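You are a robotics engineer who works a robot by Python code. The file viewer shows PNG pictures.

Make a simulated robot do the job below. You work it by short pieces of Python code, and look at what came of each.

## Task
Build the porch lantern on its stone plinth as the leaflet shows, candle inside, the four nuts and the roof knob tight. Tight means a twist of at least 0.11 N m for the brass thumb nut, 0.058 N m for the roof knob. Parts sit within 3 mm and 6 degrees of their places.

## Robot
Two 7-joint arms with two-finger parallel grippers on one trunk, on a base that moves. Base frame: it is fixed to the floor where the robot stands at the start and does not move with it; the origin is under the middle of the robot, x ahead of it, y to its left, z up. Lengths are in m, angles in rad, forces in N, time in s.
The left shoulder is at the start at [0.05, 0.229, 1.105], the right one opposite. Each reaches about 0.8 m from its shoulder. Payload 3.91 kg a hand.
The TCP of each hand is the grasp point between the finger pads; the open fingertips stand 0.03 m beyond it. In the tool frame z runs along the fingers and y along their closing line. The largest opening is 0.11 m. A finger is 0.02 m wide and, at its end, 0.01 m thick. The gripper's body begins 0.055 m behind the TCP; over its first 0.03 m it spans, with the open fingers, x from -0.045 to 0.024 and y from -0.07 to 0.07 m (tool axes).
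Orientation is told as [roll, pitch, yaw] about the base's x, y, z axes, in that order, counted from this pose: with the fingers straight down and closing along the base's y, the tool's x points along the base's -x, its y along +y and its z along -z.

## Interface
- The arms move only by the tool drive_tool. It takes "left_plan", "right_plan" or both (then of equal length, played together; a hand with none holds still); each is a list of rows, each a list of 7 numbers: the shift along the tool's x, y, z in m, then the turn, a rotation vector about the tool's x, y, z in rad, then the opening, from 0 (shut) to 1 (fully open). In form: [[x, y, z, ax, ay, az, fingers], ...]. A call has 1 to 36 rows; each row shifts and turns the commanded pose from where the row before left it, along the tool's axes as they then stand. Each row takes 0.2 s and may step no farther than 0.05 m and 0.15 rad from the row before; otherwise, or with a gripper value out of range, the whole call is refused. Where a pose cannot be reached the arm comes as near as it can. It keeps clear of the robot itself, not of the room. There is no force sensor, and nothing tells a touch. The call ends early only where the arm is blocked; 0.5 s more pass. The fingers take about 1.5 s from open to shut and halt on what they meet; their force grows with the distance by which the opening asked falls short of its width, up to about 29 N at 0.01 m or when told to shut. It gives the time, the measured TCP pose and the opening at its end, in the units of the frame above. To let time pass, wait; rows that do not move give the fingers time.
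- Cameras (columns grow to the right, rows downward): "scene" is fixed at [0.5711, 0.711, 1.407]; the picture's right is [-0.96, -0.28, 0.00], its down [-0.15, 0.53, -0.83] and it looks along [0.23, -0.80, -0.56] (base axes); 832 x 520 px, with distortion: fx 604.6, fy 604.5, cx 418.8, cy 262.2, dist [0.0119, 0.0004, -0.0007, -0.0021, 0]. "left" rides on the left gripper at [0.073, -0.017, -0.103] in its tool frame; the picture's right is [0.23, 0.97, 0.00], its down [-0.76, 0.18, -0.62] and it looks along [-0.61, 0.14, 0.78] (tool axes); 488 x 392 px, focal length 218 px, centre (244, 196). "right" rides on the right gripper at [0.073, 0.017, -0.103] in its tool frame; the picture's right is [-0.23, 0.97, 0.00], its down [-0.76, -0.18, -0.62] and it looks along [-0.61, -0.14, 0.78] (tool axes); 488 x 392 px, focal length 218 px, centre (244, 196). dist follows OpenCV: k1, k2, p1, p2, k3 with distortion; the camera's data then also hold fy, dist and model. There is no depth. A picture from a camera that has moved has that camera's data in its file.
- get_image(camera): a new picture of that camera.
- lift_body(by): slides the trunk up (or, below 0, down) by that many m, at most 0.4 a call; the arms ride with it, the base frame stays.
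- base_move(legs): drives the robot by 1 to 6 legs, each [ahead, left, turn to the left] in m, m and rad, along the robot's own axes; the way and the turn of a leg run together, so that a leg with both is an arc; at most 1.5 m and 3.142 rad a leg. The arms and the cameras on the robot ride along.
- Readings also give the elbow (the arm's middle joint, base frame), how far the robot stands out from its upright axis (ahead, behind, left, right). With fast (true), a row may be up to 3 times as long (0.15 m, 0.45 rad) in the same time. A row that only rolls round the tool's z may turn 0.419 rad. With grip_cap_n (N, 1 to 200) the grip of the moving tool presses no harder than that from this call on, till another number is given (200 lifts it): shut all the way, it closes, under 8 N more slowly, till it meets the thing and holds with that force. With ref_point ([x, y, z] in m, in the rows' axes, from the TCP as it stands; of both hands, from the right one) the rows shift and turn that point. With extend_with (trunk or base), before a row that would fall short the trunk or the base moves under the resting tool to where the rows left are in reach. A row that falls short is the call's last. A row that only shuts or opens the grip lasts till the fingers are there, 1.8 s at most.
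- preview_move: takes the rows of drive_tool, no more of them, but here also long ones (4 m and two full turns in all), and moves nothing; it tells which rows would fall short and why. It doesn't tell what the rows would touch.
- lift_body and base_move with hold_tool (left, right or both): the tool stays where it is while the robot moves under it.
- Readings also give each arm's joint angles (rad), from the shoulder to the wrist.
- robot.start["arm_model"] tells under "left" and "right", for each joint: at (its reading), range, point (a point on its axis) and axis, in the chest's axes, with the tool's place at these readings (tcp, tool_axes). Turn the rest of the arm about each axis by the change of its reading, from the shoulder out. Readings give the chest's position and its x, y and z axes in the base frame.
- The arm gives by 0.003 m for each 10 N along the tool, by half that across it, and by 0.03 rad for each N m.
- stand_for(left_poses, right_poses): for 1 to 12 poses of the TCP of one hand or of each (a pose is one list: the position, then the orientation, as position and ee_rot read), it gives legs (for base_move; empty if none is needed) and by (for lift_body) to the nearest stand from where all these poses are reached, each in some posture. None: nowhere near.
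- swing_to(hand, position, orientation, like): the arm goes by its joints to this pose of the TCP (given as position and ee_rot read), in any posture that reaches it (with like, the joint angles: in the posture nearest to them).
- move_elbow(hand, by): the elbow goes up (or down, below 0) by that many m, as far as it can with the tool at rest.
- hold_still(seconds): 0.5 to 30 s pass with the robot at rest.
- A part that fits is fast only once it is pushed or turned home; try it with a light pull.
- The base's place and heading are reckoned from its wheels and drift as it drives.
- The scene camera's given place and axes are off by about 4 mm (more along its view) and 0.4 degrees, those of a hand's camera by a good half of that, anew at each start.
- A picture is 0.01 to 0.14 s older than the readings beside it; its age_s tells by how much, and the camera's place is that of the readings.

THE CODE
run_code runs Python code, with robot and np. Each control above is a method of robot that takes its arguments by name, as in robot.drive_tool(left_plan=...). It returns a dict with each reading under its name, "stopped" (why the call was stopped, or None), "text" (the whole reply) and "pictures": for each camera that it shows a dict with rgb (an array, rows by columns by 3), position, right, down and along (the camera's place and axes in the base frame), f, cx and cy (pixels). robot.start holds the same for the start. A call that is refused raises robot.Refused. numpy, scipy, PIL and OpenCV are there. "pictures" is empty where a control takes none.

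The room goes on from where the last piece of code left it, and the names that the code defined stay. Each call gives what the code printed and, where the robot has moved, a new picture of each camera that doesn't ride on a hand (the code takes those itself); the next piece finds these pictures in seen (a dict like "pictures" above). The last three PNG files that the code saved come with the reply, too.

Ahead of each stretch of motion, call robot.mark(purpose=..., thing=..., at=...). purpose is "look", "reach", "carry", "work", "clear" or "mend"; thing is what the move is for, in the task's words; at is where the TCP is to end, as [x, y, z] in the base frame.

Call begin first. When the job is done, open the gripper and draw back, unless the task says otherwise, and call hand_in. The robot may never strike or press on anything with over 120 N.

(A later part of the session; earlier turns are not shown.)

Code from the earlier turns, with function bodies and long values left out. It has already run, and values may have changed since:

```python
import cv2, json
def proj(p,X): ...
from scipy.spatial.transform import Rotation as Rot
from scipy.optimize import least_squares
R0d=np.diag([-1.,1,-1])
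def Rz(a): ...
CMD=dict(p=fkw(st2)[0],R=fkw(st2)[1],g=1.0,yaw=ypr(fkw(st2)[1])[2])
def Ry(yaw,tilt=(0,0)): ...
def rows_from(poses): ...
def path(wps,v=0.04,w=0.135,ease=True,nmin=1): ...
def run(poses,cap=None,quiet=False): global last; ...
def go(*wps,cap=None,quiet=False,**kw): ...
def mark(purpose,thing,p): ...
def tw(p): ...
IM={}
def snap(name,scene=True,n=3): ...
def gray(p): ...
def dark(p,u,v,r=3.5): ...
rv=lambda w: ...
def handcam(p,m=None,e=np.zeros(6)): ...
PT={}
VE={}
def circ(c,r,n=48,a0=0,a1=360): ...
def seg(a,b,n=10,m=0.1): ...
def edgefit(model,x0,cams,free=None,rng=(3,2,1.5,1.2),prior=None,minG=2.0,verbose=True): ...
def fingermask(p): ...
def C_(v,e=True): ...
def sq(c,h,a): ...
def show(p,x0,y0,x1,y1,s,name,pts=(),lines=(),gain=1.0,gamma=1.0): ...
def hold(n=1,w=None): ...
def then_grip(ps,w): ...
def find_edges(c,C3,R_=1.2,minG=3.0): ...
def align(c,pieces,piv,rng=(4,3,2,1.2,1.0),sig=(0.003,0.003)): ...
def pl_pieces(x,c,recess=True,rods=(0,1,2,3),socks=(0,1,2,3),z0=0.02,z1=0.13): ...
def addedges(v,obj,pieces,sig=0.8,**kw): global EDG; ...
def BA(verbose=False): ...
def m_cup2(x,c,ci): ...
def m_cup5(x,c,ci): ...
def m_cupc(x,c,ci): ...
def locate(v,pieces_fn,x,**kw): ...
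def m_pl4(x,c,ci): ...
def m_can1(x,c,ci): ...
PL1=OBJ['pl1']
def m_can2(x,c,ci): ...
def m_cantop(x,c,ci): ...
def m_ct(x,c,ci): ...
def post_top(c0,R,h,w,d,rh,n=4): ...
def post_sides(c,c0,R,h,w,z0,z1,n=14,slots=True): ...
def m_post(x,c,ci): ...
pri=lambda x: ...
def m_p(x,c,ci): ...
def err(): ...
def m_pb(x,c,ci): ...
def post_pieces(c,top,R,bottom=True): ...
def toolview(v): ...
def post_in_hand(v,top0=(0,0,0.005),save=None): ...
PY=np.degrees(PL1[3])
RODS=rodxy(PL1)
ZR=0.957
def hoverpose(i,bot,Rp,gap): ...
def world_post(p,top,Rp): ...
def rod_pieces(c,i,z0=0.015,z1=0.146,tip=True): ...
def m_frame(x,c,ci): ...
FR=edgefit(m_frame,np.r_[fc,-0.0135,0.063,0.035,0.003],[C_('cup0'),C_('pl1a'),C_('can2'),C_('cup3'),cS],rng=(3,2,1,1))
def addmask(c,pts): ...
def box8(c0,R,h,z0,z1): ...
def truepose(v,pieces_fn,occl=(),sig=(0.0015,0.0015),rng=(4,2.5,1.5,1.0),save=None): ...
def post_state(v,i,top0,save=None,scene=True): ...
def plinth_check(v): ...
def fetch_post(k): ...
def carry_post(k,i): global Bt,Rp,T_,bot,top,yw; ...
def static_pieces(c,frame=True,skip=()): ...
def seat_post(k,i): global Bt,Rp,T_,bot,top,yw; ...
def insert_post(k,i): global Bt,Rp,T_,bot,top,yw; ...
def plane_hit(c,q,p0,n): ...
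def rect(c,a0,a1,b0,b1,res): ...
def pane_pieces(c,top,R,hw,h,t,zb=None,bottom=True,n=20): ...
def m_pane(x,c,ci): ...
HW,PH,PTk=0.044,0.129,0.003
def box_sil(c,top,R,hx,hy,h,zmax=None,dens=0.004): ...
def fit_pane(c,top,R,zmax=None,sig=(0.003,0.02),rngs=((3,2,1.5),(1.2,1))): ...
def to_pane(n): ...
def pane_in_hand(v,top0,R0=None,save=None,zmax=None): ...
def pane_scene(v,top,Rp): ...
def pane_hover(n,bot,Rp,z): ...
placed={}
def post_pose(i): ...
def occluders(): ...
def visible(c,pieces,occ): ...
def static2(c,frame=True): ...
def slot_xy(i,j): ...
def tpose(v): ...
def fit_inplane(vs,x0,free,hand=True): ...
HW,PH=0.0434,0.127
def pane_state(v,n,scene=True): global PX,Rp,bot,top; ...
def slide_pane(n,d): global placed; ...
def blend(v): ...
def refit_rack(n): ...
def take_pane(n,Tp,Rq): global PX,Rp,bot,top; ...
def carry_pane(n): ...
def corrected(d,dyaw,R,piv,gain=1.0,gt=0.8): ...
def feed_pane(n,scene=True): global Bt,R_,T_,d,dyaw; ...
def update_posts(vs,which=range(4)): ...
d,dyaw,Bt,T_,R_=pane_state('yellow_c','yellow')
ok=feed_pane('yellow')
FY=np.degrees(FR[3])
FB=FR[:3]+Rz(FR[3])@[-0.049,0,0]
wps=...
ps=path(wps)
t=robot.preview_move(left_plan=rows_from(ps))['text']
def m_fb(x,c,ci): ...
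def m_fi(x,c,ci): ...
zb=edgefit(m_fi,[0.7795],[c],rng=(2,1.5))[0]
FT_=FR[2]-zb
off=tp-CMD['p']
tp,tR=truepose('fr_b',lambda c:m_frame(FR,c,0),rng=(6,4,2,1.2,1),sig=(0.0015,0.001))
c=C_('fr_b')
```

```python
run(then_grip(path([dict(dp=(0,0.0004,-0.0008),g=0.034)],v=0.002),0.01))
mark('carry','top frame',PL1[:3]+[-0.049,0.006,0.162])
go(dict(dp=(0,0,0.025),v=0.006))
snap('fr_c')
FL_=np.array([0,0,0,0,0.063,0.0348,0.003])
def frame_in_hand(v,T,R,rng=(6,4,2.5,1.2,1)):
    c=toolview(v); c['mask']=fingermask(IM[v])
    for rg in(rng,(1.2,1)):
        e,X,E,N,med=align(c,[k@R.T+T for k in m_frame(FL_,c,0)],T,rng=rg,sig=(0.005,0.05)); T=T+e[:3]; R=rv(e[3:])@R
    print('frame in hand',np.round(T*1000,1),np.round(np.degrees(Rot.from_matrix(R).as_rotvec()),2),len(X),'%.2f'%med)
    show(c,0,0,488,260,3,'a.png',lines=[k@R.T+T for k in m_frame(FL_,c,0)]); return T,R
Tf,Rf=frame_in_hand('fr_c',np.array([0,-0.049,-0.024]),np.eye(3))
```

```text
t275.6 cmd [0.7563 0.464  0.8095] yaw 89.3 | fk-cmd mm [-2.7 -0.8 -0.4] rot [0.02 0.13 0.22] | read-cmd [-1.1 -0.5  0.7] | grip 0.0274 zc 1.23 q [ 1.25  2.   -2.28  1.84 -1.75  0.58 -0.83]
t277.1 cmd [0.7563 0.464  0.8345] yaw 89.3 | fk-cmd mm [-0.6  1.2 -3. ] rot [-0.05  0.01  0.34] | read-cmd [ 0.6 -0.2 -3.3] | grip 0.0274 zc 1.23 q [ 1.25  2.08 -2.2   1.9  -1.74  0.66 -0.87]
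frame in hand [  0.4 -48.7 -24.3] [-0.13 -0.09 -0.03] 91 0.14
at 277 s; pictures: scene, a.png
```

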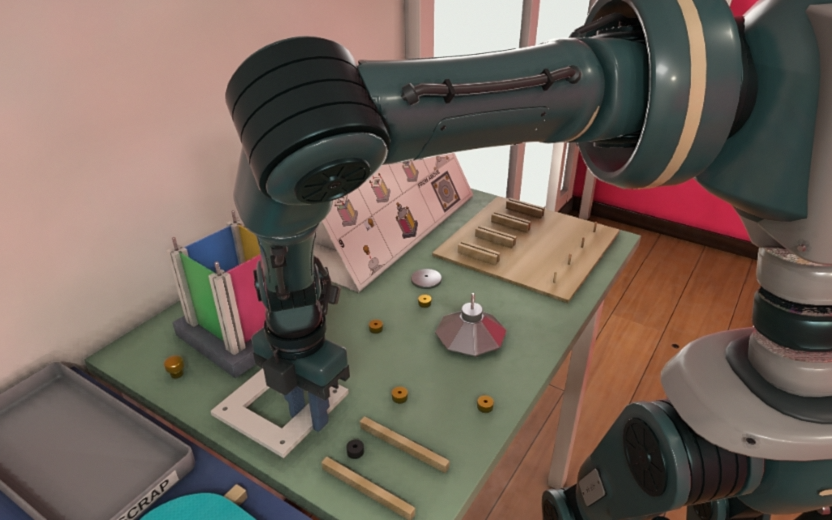

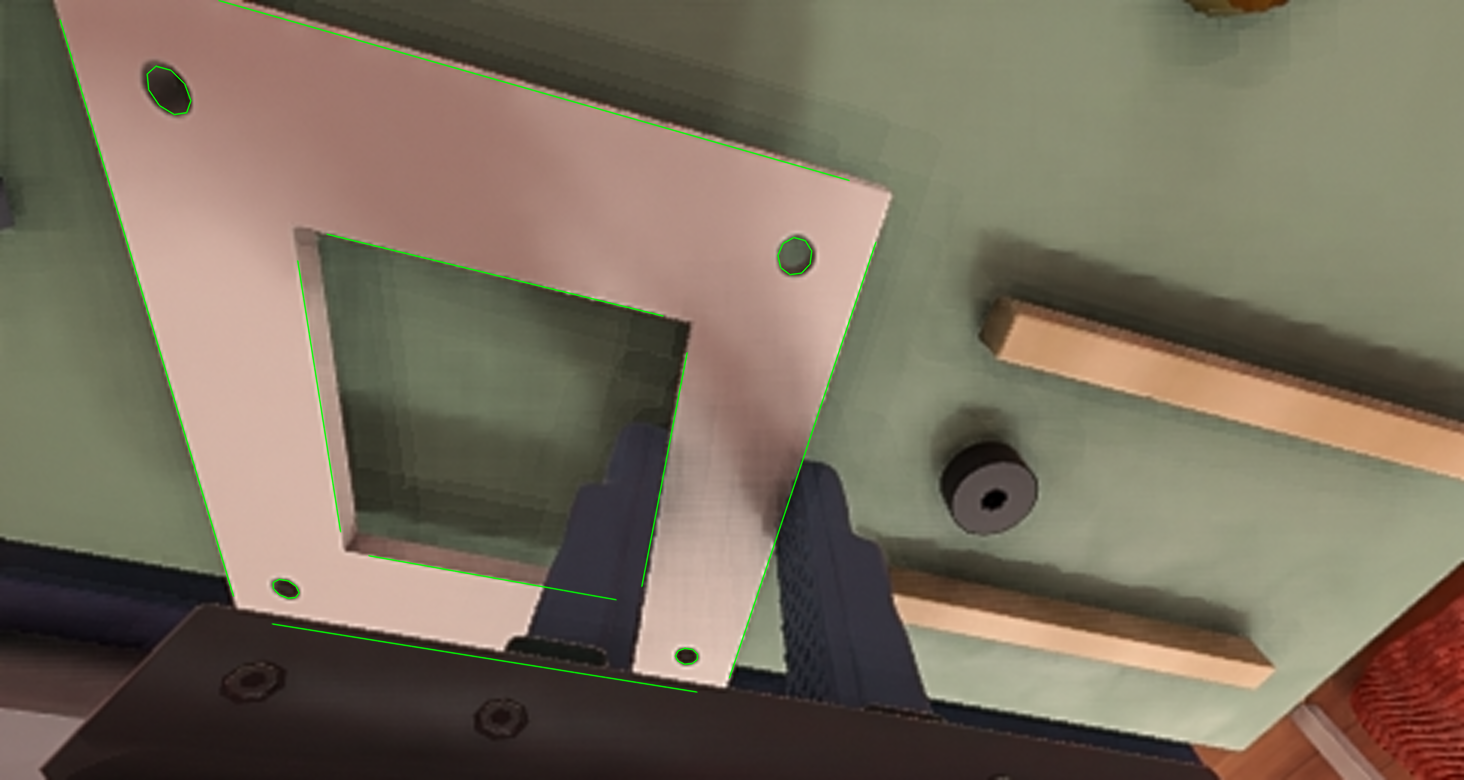

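```python
FT_=0.0075
def target_for(T,R,P,yaw0):
    """tool waypoint that puts a held thing (pose T,R in the hand) at P, level, with its yaw at yaw0"""
    w=np.degrees(Rot.from_matrix(R).as_rotvec()); yaw=yaw0-w[2]; t=-(Rz(np.radians(yaw))@[w[0],w[1],0])[:2]
    return np.array(P)-Ry(yaw,t)@R0d.T@T,yaw,t
hp,yw_,tl=target_for(Tf,Rf,[PL1[0],PL1[1],ZR+0.012+FT_],90+PY); print(hp,yw_,tl)
wps=[dict(p=(0.752,0.45,0.93),v=0.025),dict(p=(0.765,0.42,1.005),v=0.025),dict(p=hp+[-0.09,0.012,0.028],yaw=yw_,tilt=tl,v=0.028),dict(p=hp+[-0.01,0,0.018],v=0.022),dict(p=hp,v=0.006)]
ps=path(wps); t=robot.preview_move(left_plan=rows_from(ps))['text']; print(len(ps),t); assert 'every' in t
run(ps); snap('fr_d')
Tf,Rf=frame_in_hand('fr_d',Tf,Rf)
blend('fr_d'); tp,Rw=tpose('fr_d'); cs=C_('fr_d_s'); c=C_('fr_d')
fw=[k@(Rw@Rf).T+tp+Rw@Tf for k in m_frame(FL_,c,0)]
def pane_tops(c): return sum([pane_pieces(c,T,R,HW-0.005,PH,PTk)[:2] for T,R in placed.values()],[])
show(cs,150,180,320,330,8,'b.png',lines=fw,gamma=0.8)
show(c,0,0,488,260,3,'a.png',lines=static2(c,False)+pane_tops(c),gamma=0.8)
```

```text
[0.9261 0.3729 1.0009] 83.11641335731127 [-0.0772  0.1378]
19 every row is in reach
t281.4 cmd [0.9261 0.3729 1.0009] yaw 83.1 | fk-cmd mm [ 1.1  0.6 -1.7] rot [-0.15 -0.14  0.13] | read-cmd [-0.8  0.5 -1.2] | grip 0.0274 zc 1.23 q [ 1.06  1.84 -1.33  1.59 -1.44  1.31 -1.08]
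frame in hand [  0.5 -48.7 -24.3] [0.27 0.01 0.12] 87 0.16
at 281 s; pictures: scene, b.png, a.png
```

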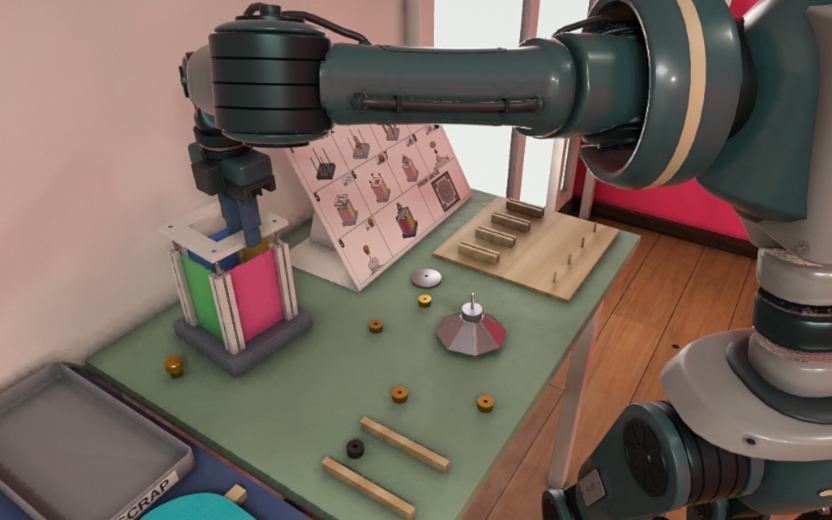

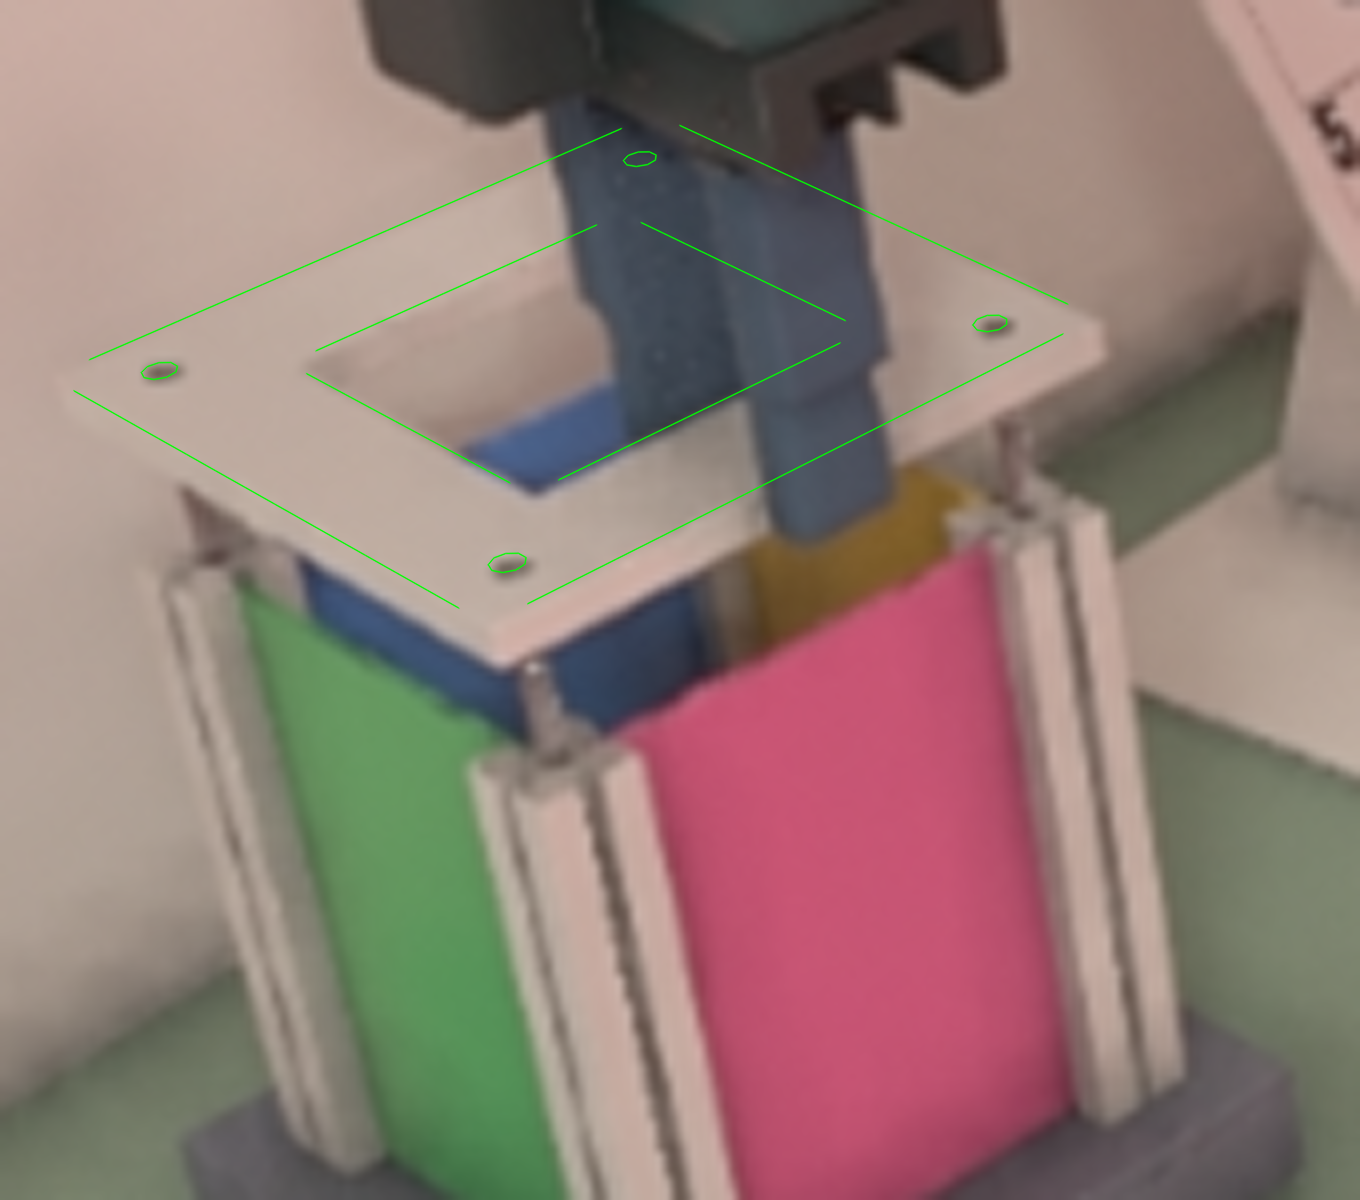

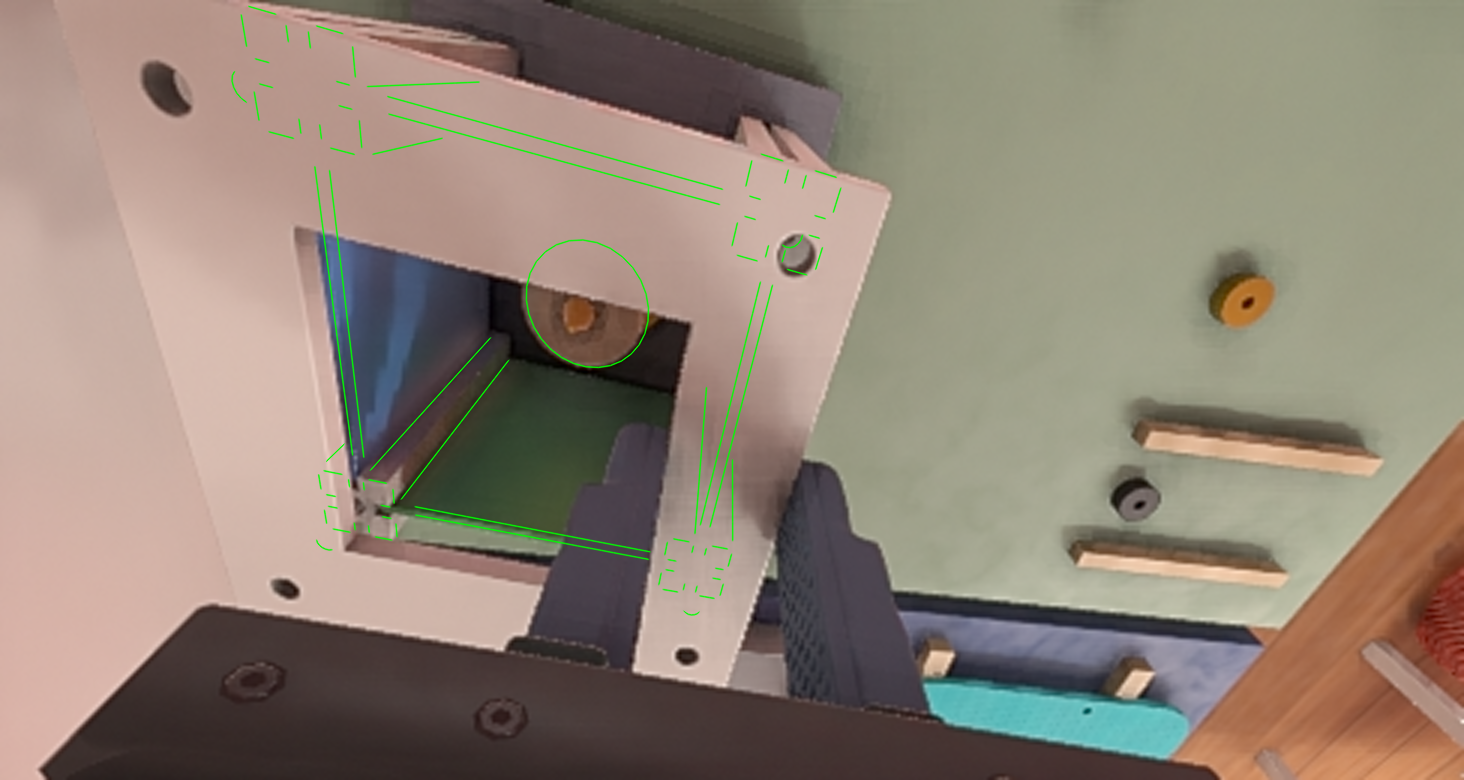

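```python
def imshift(a,b,box):
    x0,y0,x1,y1=box; A_=gray(a)[y0:y1,x0:x1].copy(); B_=gray(b)[y0:y1,x0:x1].copy()
    w=np.eye(2,3,dtype=np.float32); cv2.findTransformECC(A_,B_,w,cv2.MOTION_TRANSLATION,(3,100,1e-6),None,1); return w[:,2]
def plinth_moved(v,ref='can0_s'): 
    print('plinth px shift',[np.round(imshift(IM[ref],IM[v+'_s'],b),2) for b in[(222,358,255,382),(299,308,320,338),(168,322,190,345)]])
plinth_moved('fr_d')
def solve_pose(v,hand_pts=(),scene_pts=(),edges=(),occl=(),sig=(0.001,0.0015)):
    """hand_pts: (world point, radius px); scene_pts: (point in hand frame, radius px)"""
    p=IM[v]; blend(v); e0=VE[v].copy(); e=e0.copy(); cs=C_(v+'_s') if scene_pts else None
    def tp_(e): return p['tp']+e[:3],rv(e[3:])@p['tR']@R0d.T
    c=C_(v)
    for o in occl: addmask(c,o)
    ho=[(X,np.array(dark(p,*proj(c,X),r))) for X,r in hand_pts]
    so=[(X,np.array(dark(cs,*proj(cs,tp_(e)[0]+tp_(e)[1]@X),r))) for X,r in scene_pts]
    for R_ in(3,2,1.2,1):
        cc=handcam(p,e=e); cc['mask']=c['mask']; D=[(k,)+find_edges(cc,k,R_) for k in edges]
        if D: X=np.vstack([d[0][d[1]] for d in D]);E=np.vstack([d[2][d[1]] for d in D]);N=np.vstack([d[3][d[1]] for d in D])
        def f(e,out=False):
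            cc=handcam(p,e=e); t,Rw=tp_(e)
            r=[np.ravel([(proj(cc,Xp)-q)*1.5 for Xp,q in ho]),np.ravel([(proj(cs,t+Rw@Xp)-q)*1.5 for Xp,q in so]),((proj(cc,X)-E)*N).sum(1)*0.6 if D else [],0.3*(e-e0)[:3]/sig[0],0.3*(e-e0)[3:]/sig[1]]
            if out: print(' hand pts',np.round(r[0]/1.5,2),'scene pts',np.round(r[1]/1.5,2),'edges',len(r[2]),np.round(np.median(np.abs(r[2]))/0.6,2) if D else '')
            return np.concatenate(r)
        e=least_squares(f,e,x_scale=1e-3,loss='cauchy',f_scale=0.5).x
    f(e,True); VE[v]=e; t,Rw=tp_(e); print(' true-cmd',np.round((t-p['cmd']['p'])*1000,1),np.round(np.degrees(Rot.from_matrix(Rw@R0d@p['cmd']['R'].T).as_rotvec()),2))
    return t,Rw
def frame_state(v):
    blend(v); tp,Rw=tpose(v); c=C_(v); T=tp+Rw@Tf; R=Rw@Rf
    occ=[box8(T+R@[sx*0.049,0,0],R,(0.015,0.064),0.001,-0.009) for sx in(1,-1)]+[box8(T+R@[0,sy*0.049,0],R,(0.064,0.015),0.001,-0.009) for sy in(1,-1)]
    ed=static2(c,False)+[seg(*sq(PL1[:3]-[0,0,0.002],0.075,PL1[3])[2:4],20)][:0]
    tp,Rw=solve_pose(v,[(PT['n2'],4.5),(PT['sp'],3)],[(Tf+Rf@[a*.05,b*.05,0],3.5) for a,b in[(1,1),(1,-1),(-1,1)]],ed,occ)
    T=tp+Rw@Tf; R=Rw@Rf; dyaw=-((np.degrees(np.arctan2(R[1,0],R[0,0])-PL1[3])+45)%90-45)
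    d=np.r_[PL1[:2]-T[:2],0]; print('frame centre off',np.round(-d*1000,1),'dyaw %.2f'%dyaw,'top z %.4f'%T[2],'tilt',np.round(np.degrees(np.cross([0,0,1],R[:,2])),2)); return d,dyaw,T,R
d,dyaw,T_,R_=frame_state('fr_d')
```

```text
plinth px shift [array([0.26, 0.09], dtype=float32), array([-0.01,  0.33], dtype=float32), array([0.91, 1.8 ], dtype=float32)]
 hand pts [ 0.04  0.05  0.07 -0.11] scene pts [ 0.14 -0.16  0.09  0.32 -0.21 -0.1 ] edges 48 0.14
 true-cmd [-1.1  0.5 -1. ] [-0.1  -0.06  0.14]
frame centre off [-1.   0.7 -0. ] dyaw -0.29 top z 0.9756 tilt [-0.16  0.35  0.  ]
at 281 s; pictures: none, as the robot has not moved
```

```python
import inspect
wp=corrected(d,dyaw,R_,T_)
wp['p']=wp['p']+[0,0,-(T_[2]-FT_-ZR-0.003)]
print(wp)
mark('carry','top frame',wp['p']+[0,0,-0.024])
go(dict(v=0.003,**wp))
snap('fr_e'); d,dyaw,T_,R_=frame_state('fr_e')
c=C_('fr_e')
show(c,60,0,460,240,3,'a.png',lines=[k@R_.T+T_ for k in m_frame(FL_,c,0)],pts=[np.r_[RODS[i][:2],ZR] for i in range(4)])
show(C_('fr_e_s'),130,160,340,390,4,'b.png')
```

```text
{'p': array([0.9269, 0.3724, 0.9926]), 'yaw': np.float64(82.82289142672383), 'tilt': array([ 0.0498, -0.1391])}
t282.4 cmd [0.9269 0.3724 0.9926] yaw 82.8 | fk-cmd mm [ 0.2 -0.6 -2.6] rot [-0.05 -0.1  -0.13] | read-cmd [-1.2 -1.6 -1.1] | grip 0.0274 zc 1.23 q [ 1.04  1.84 -1.35  1.6  -1.44  1.28 -1.08]
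 hand pts [-0.02  0.09 -0.02 -0.06] scene pts [ 0.01 -0.05 -0.16  0.37 -0.11 -0.1 ] edges 43 0.17
 true-cmd [-1.3 -0.5 -1.7] [ 0.04 -0.15 -0.09]
frame centre off [-0.2 -1.2 -0. ] dyaw 0.23 top z 0.9669 tilt [ 0.11 -0.02  0.  ]
at 282 s; pictures: scene, a.png, b.png
```

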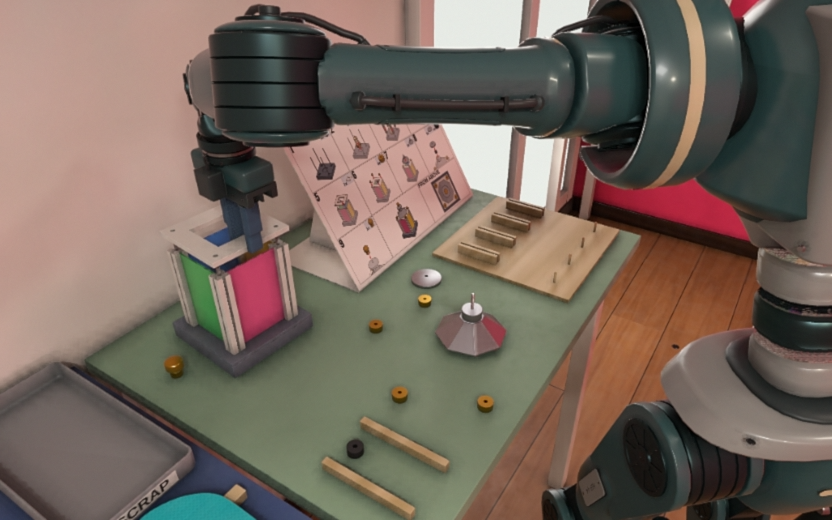

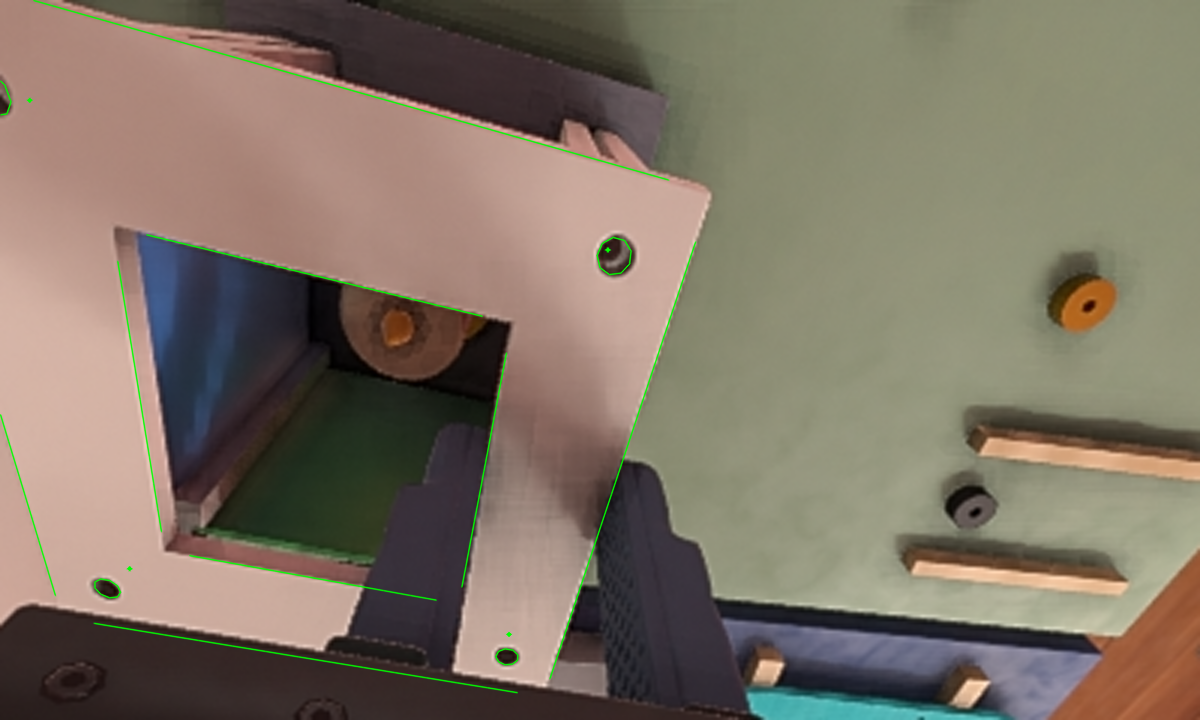

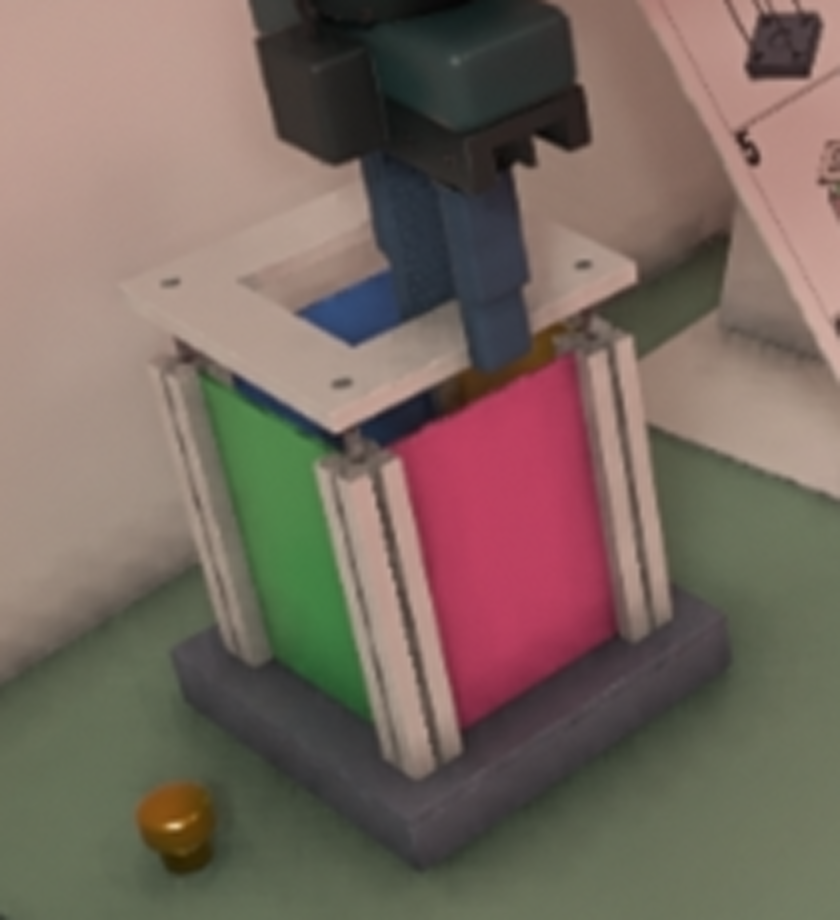

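```python
hc=T_+R_@np.array([-0.05,0.05,0])
for sx in (1,-1):
  for sy in (1,-1):
    h=T_+R_@np.array([sx*.05,sy*.05,-FT_]); i=np.argmin([np.linalg.norm(np.array(RODS[k][:2])-h[:2]) for k in range(4)]); print(i,np.round((h[:2]-RODS[i][:2])*1000,1),round(h[2],4))
    if i==0: H0=h
q=proj(c,H0)
show(c,q[0]-14,q[1]-12,q[0]+16,q[1]+14,30,'a.png',lines=[circ(np.r_[RODS[0][:2],ZR],0.0015,30),(circ(np.r_[RODS[0][:2],ZR-0.001],0.0025,30),1),(circ(H0,0.0031,30),2),(circ(H0+[0,0,FT_],0.0031,30),3)],gamma=0.7)
show(c,q[0]-14,q[1]-12,q[0]+16,q[1]+14,30,'b.png',gamma=0.7)
```

```text
3 [ 0. -1.] 0.9595
2 [-0.  -1.4] 0.9595
0 [-0.4 -0.9] 0.9593
1 [-0.4 -1.3] 0.9593
at 282 s; pictures: a.png, b.png
```

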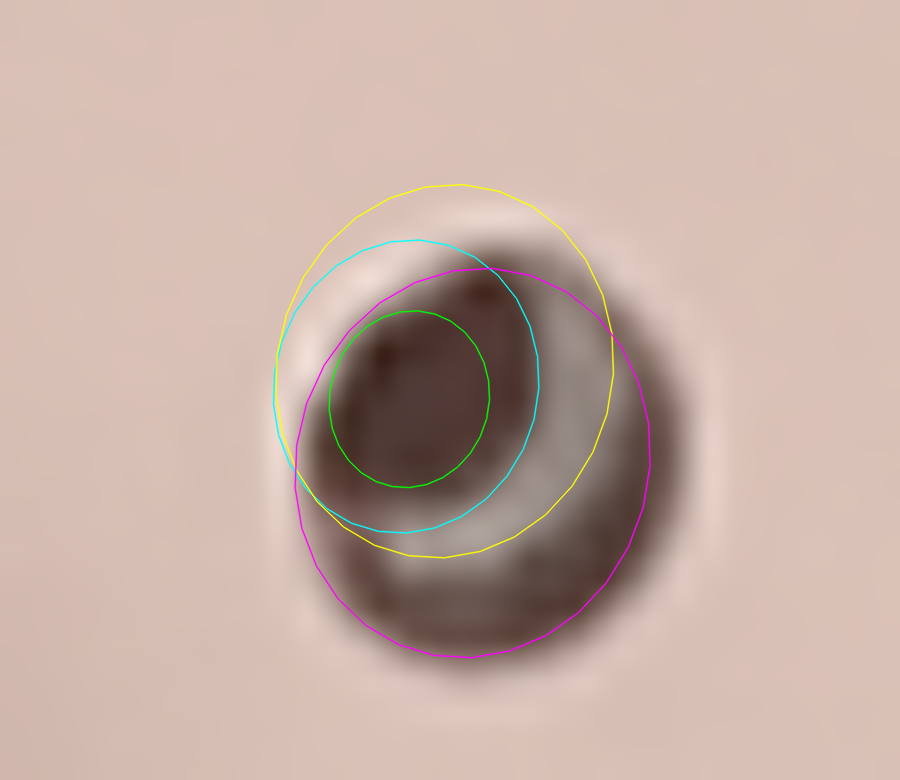

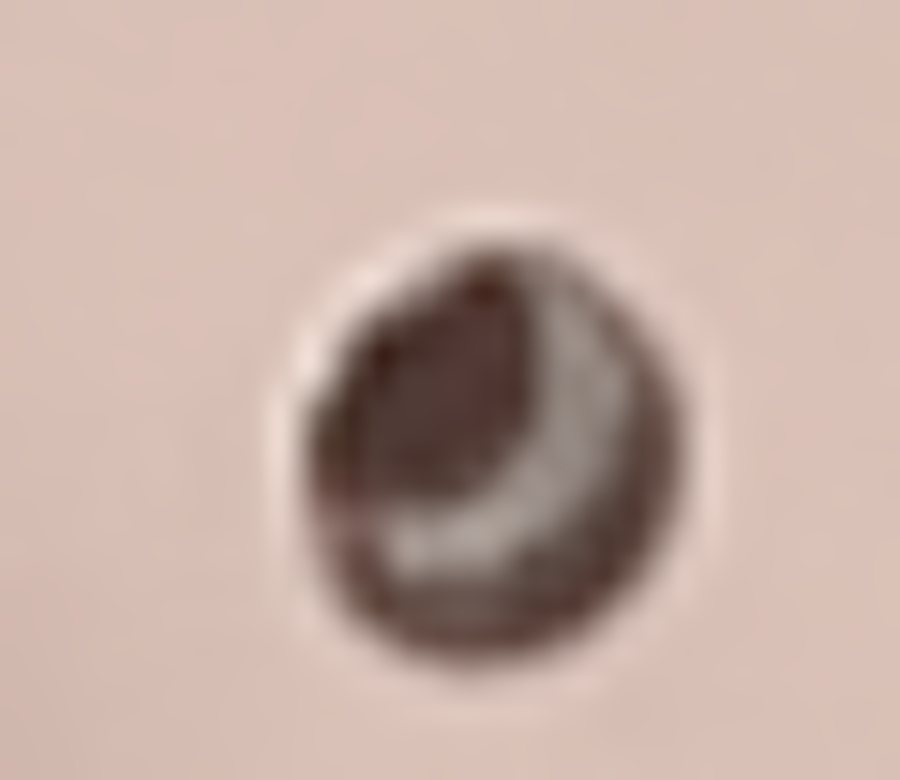

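```python
p0=CMD['p']+[0.0002,0.0008,0]
go(dict(p=p0+[0,0,-0.0015],yaw=CMD['yaw']+0.1,v=0.001),dict(p=p0+[0,0,-0.009],v=0.0016))
snap('fr_f'); d,dyaw,T_,R_=frame_state('fr_f')
c=C_('fr_f')
show(c,60,0,460,240,3,'a.png',lines=[k@R_.T+T_ for k in m_frame(FL_,c,0)],pts=[np.r_[RODS[i][:2],ZR] for i in range(4)])
show(C_('fr_f_s'),130,160,340,390,4,'b.png')
```

```text
t284.3 cmd [0.9271 0.3732 0.9836] yaw 82.9 | fk-cmd mm [ 0.7 -0.2 -3.5] rot [ 0.   -0.11 -0.27] | read-cmd [ 0.6  0.7 -3.7] | grip 0.0274 zc 1.23 q [ 1.03  1.83 -1.37  1.58 -1.44  1.25 -1.09]
 hand pts [-0.02  0.02  0.   -0.13] scene pts [ 0.32  0.1  -0.15  0.65  0.51 -0.24] edges 38 0.14
 true-cmd [-0.5  0.4 -2.6] [ 0.02 -0.04 -0.13]
frame centre off [ 0.7  0.5 -0. ] dyaw 0.17 top z 0.9568 tilt [ 0.09  0.09 -0.  ]
at 284 s; pictures: scene, a.png, b.png
```

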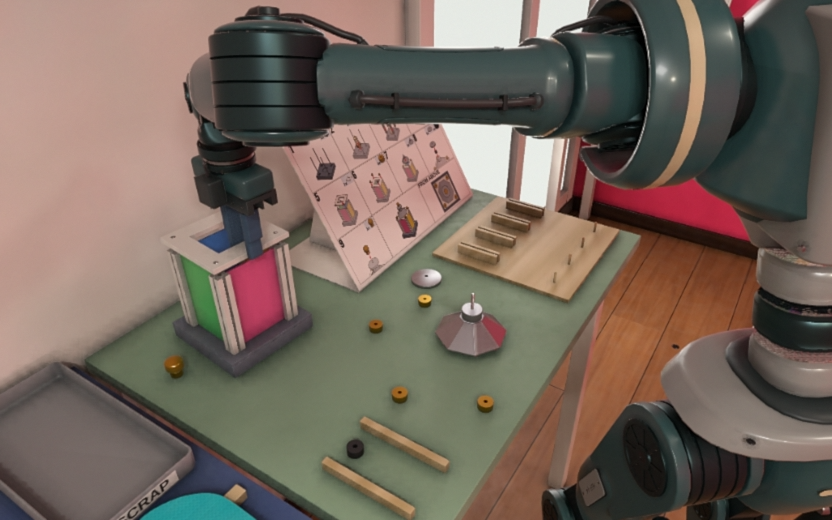

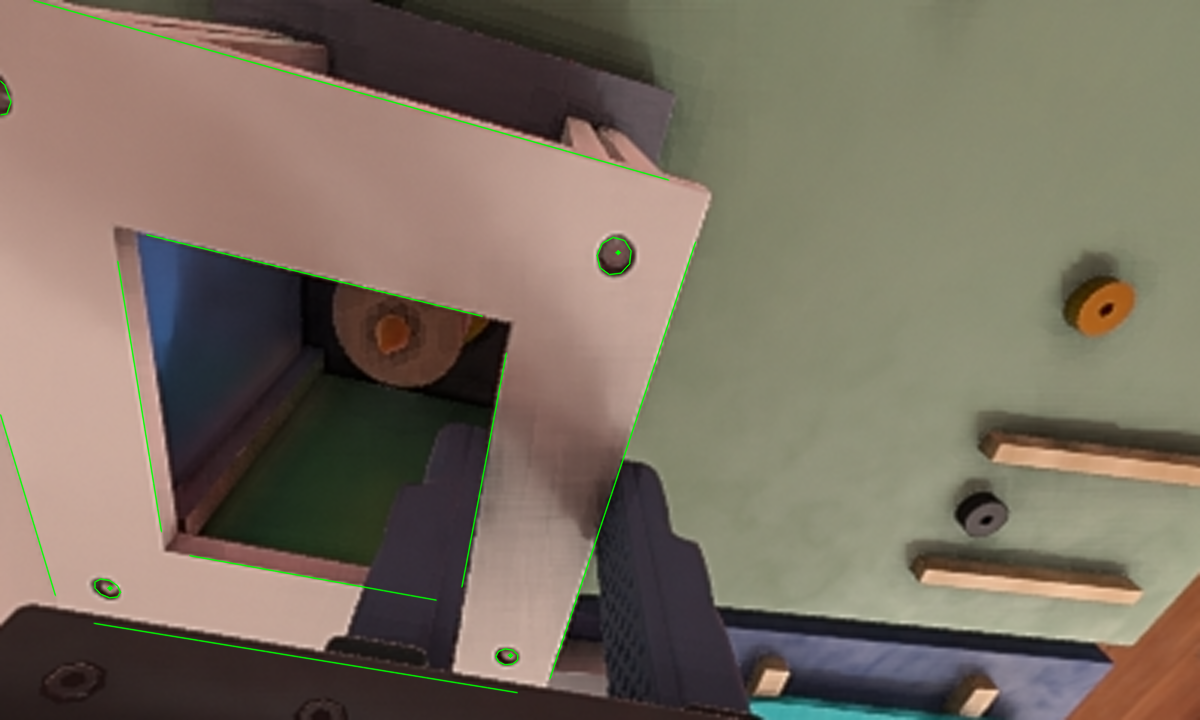

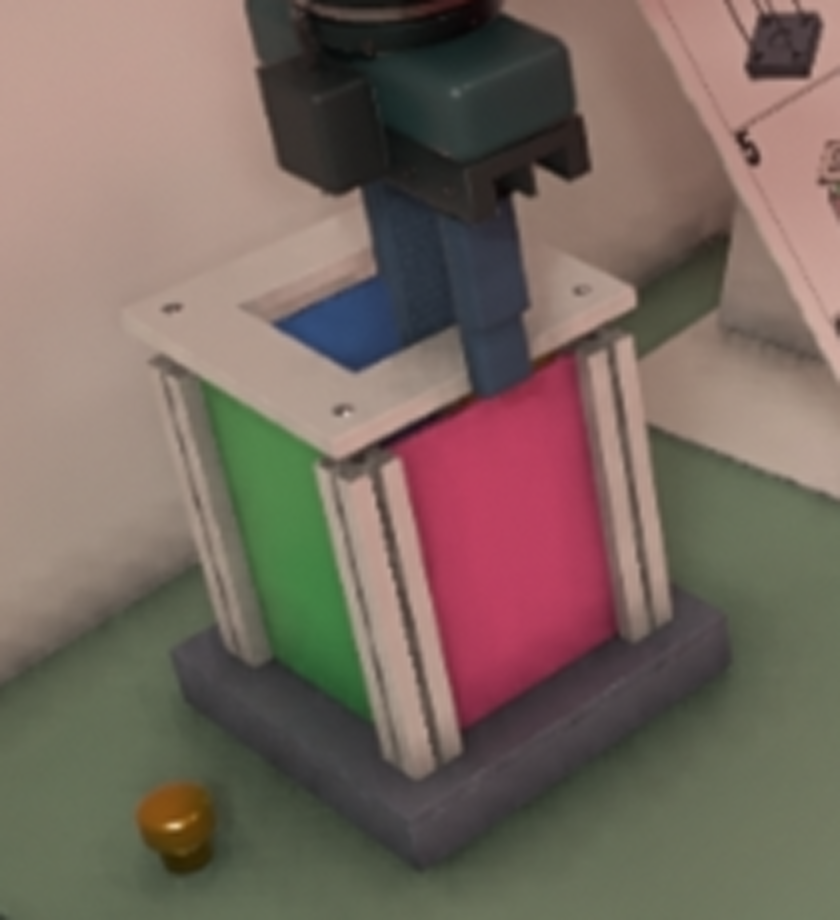

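```python
go(dict(dp=[-0.0003,-0.0002,-0.0135],v=0.0025))
snap('fr_g'); d,dyaw,T_,R_=frame_state('fr_g')
c=C_('fr_g')
show(c,60,0,460,240,3,'a.png',lines=[k@R_.T+T_ for k in m_frame(FL_,c,0)],pts=[np.r_[RODS[i][:2],ZR] for i in range(4)])
show(C_('fr_g_s'),130,160,340,390,4,'b.png')
```

```text
t285.9 cmd [0.9268 0.373  0.9701] yaw 82.9 | fk-cmd mm [ 0.7 -1.1 -1.6] rot [-0.08 -0.18 -0.37] | read-cmd [-0.7 -0.8 -2. ] | grip 0.0274 zc 1.23 q [ 1.02  1.82 -1.39  1.58 -1.44  1.21 -1.09]
 hand pts [-0.06 -0.01 -0.01 -0.11] scene pts [0.16 1.12 0.23 1.84 0.41 1.38] edges 38 0.2
 true-cmd [-0.8  0.1 -0.9] [-0.07 -0.07 -0.16]
frame centre off [ 0.1  0.  -0. ] dyaw 0.20 top z 0.9451 tilt [-0.    0.06  0.  ]
at 286 s; pictures: scene, a.png, b.png
```

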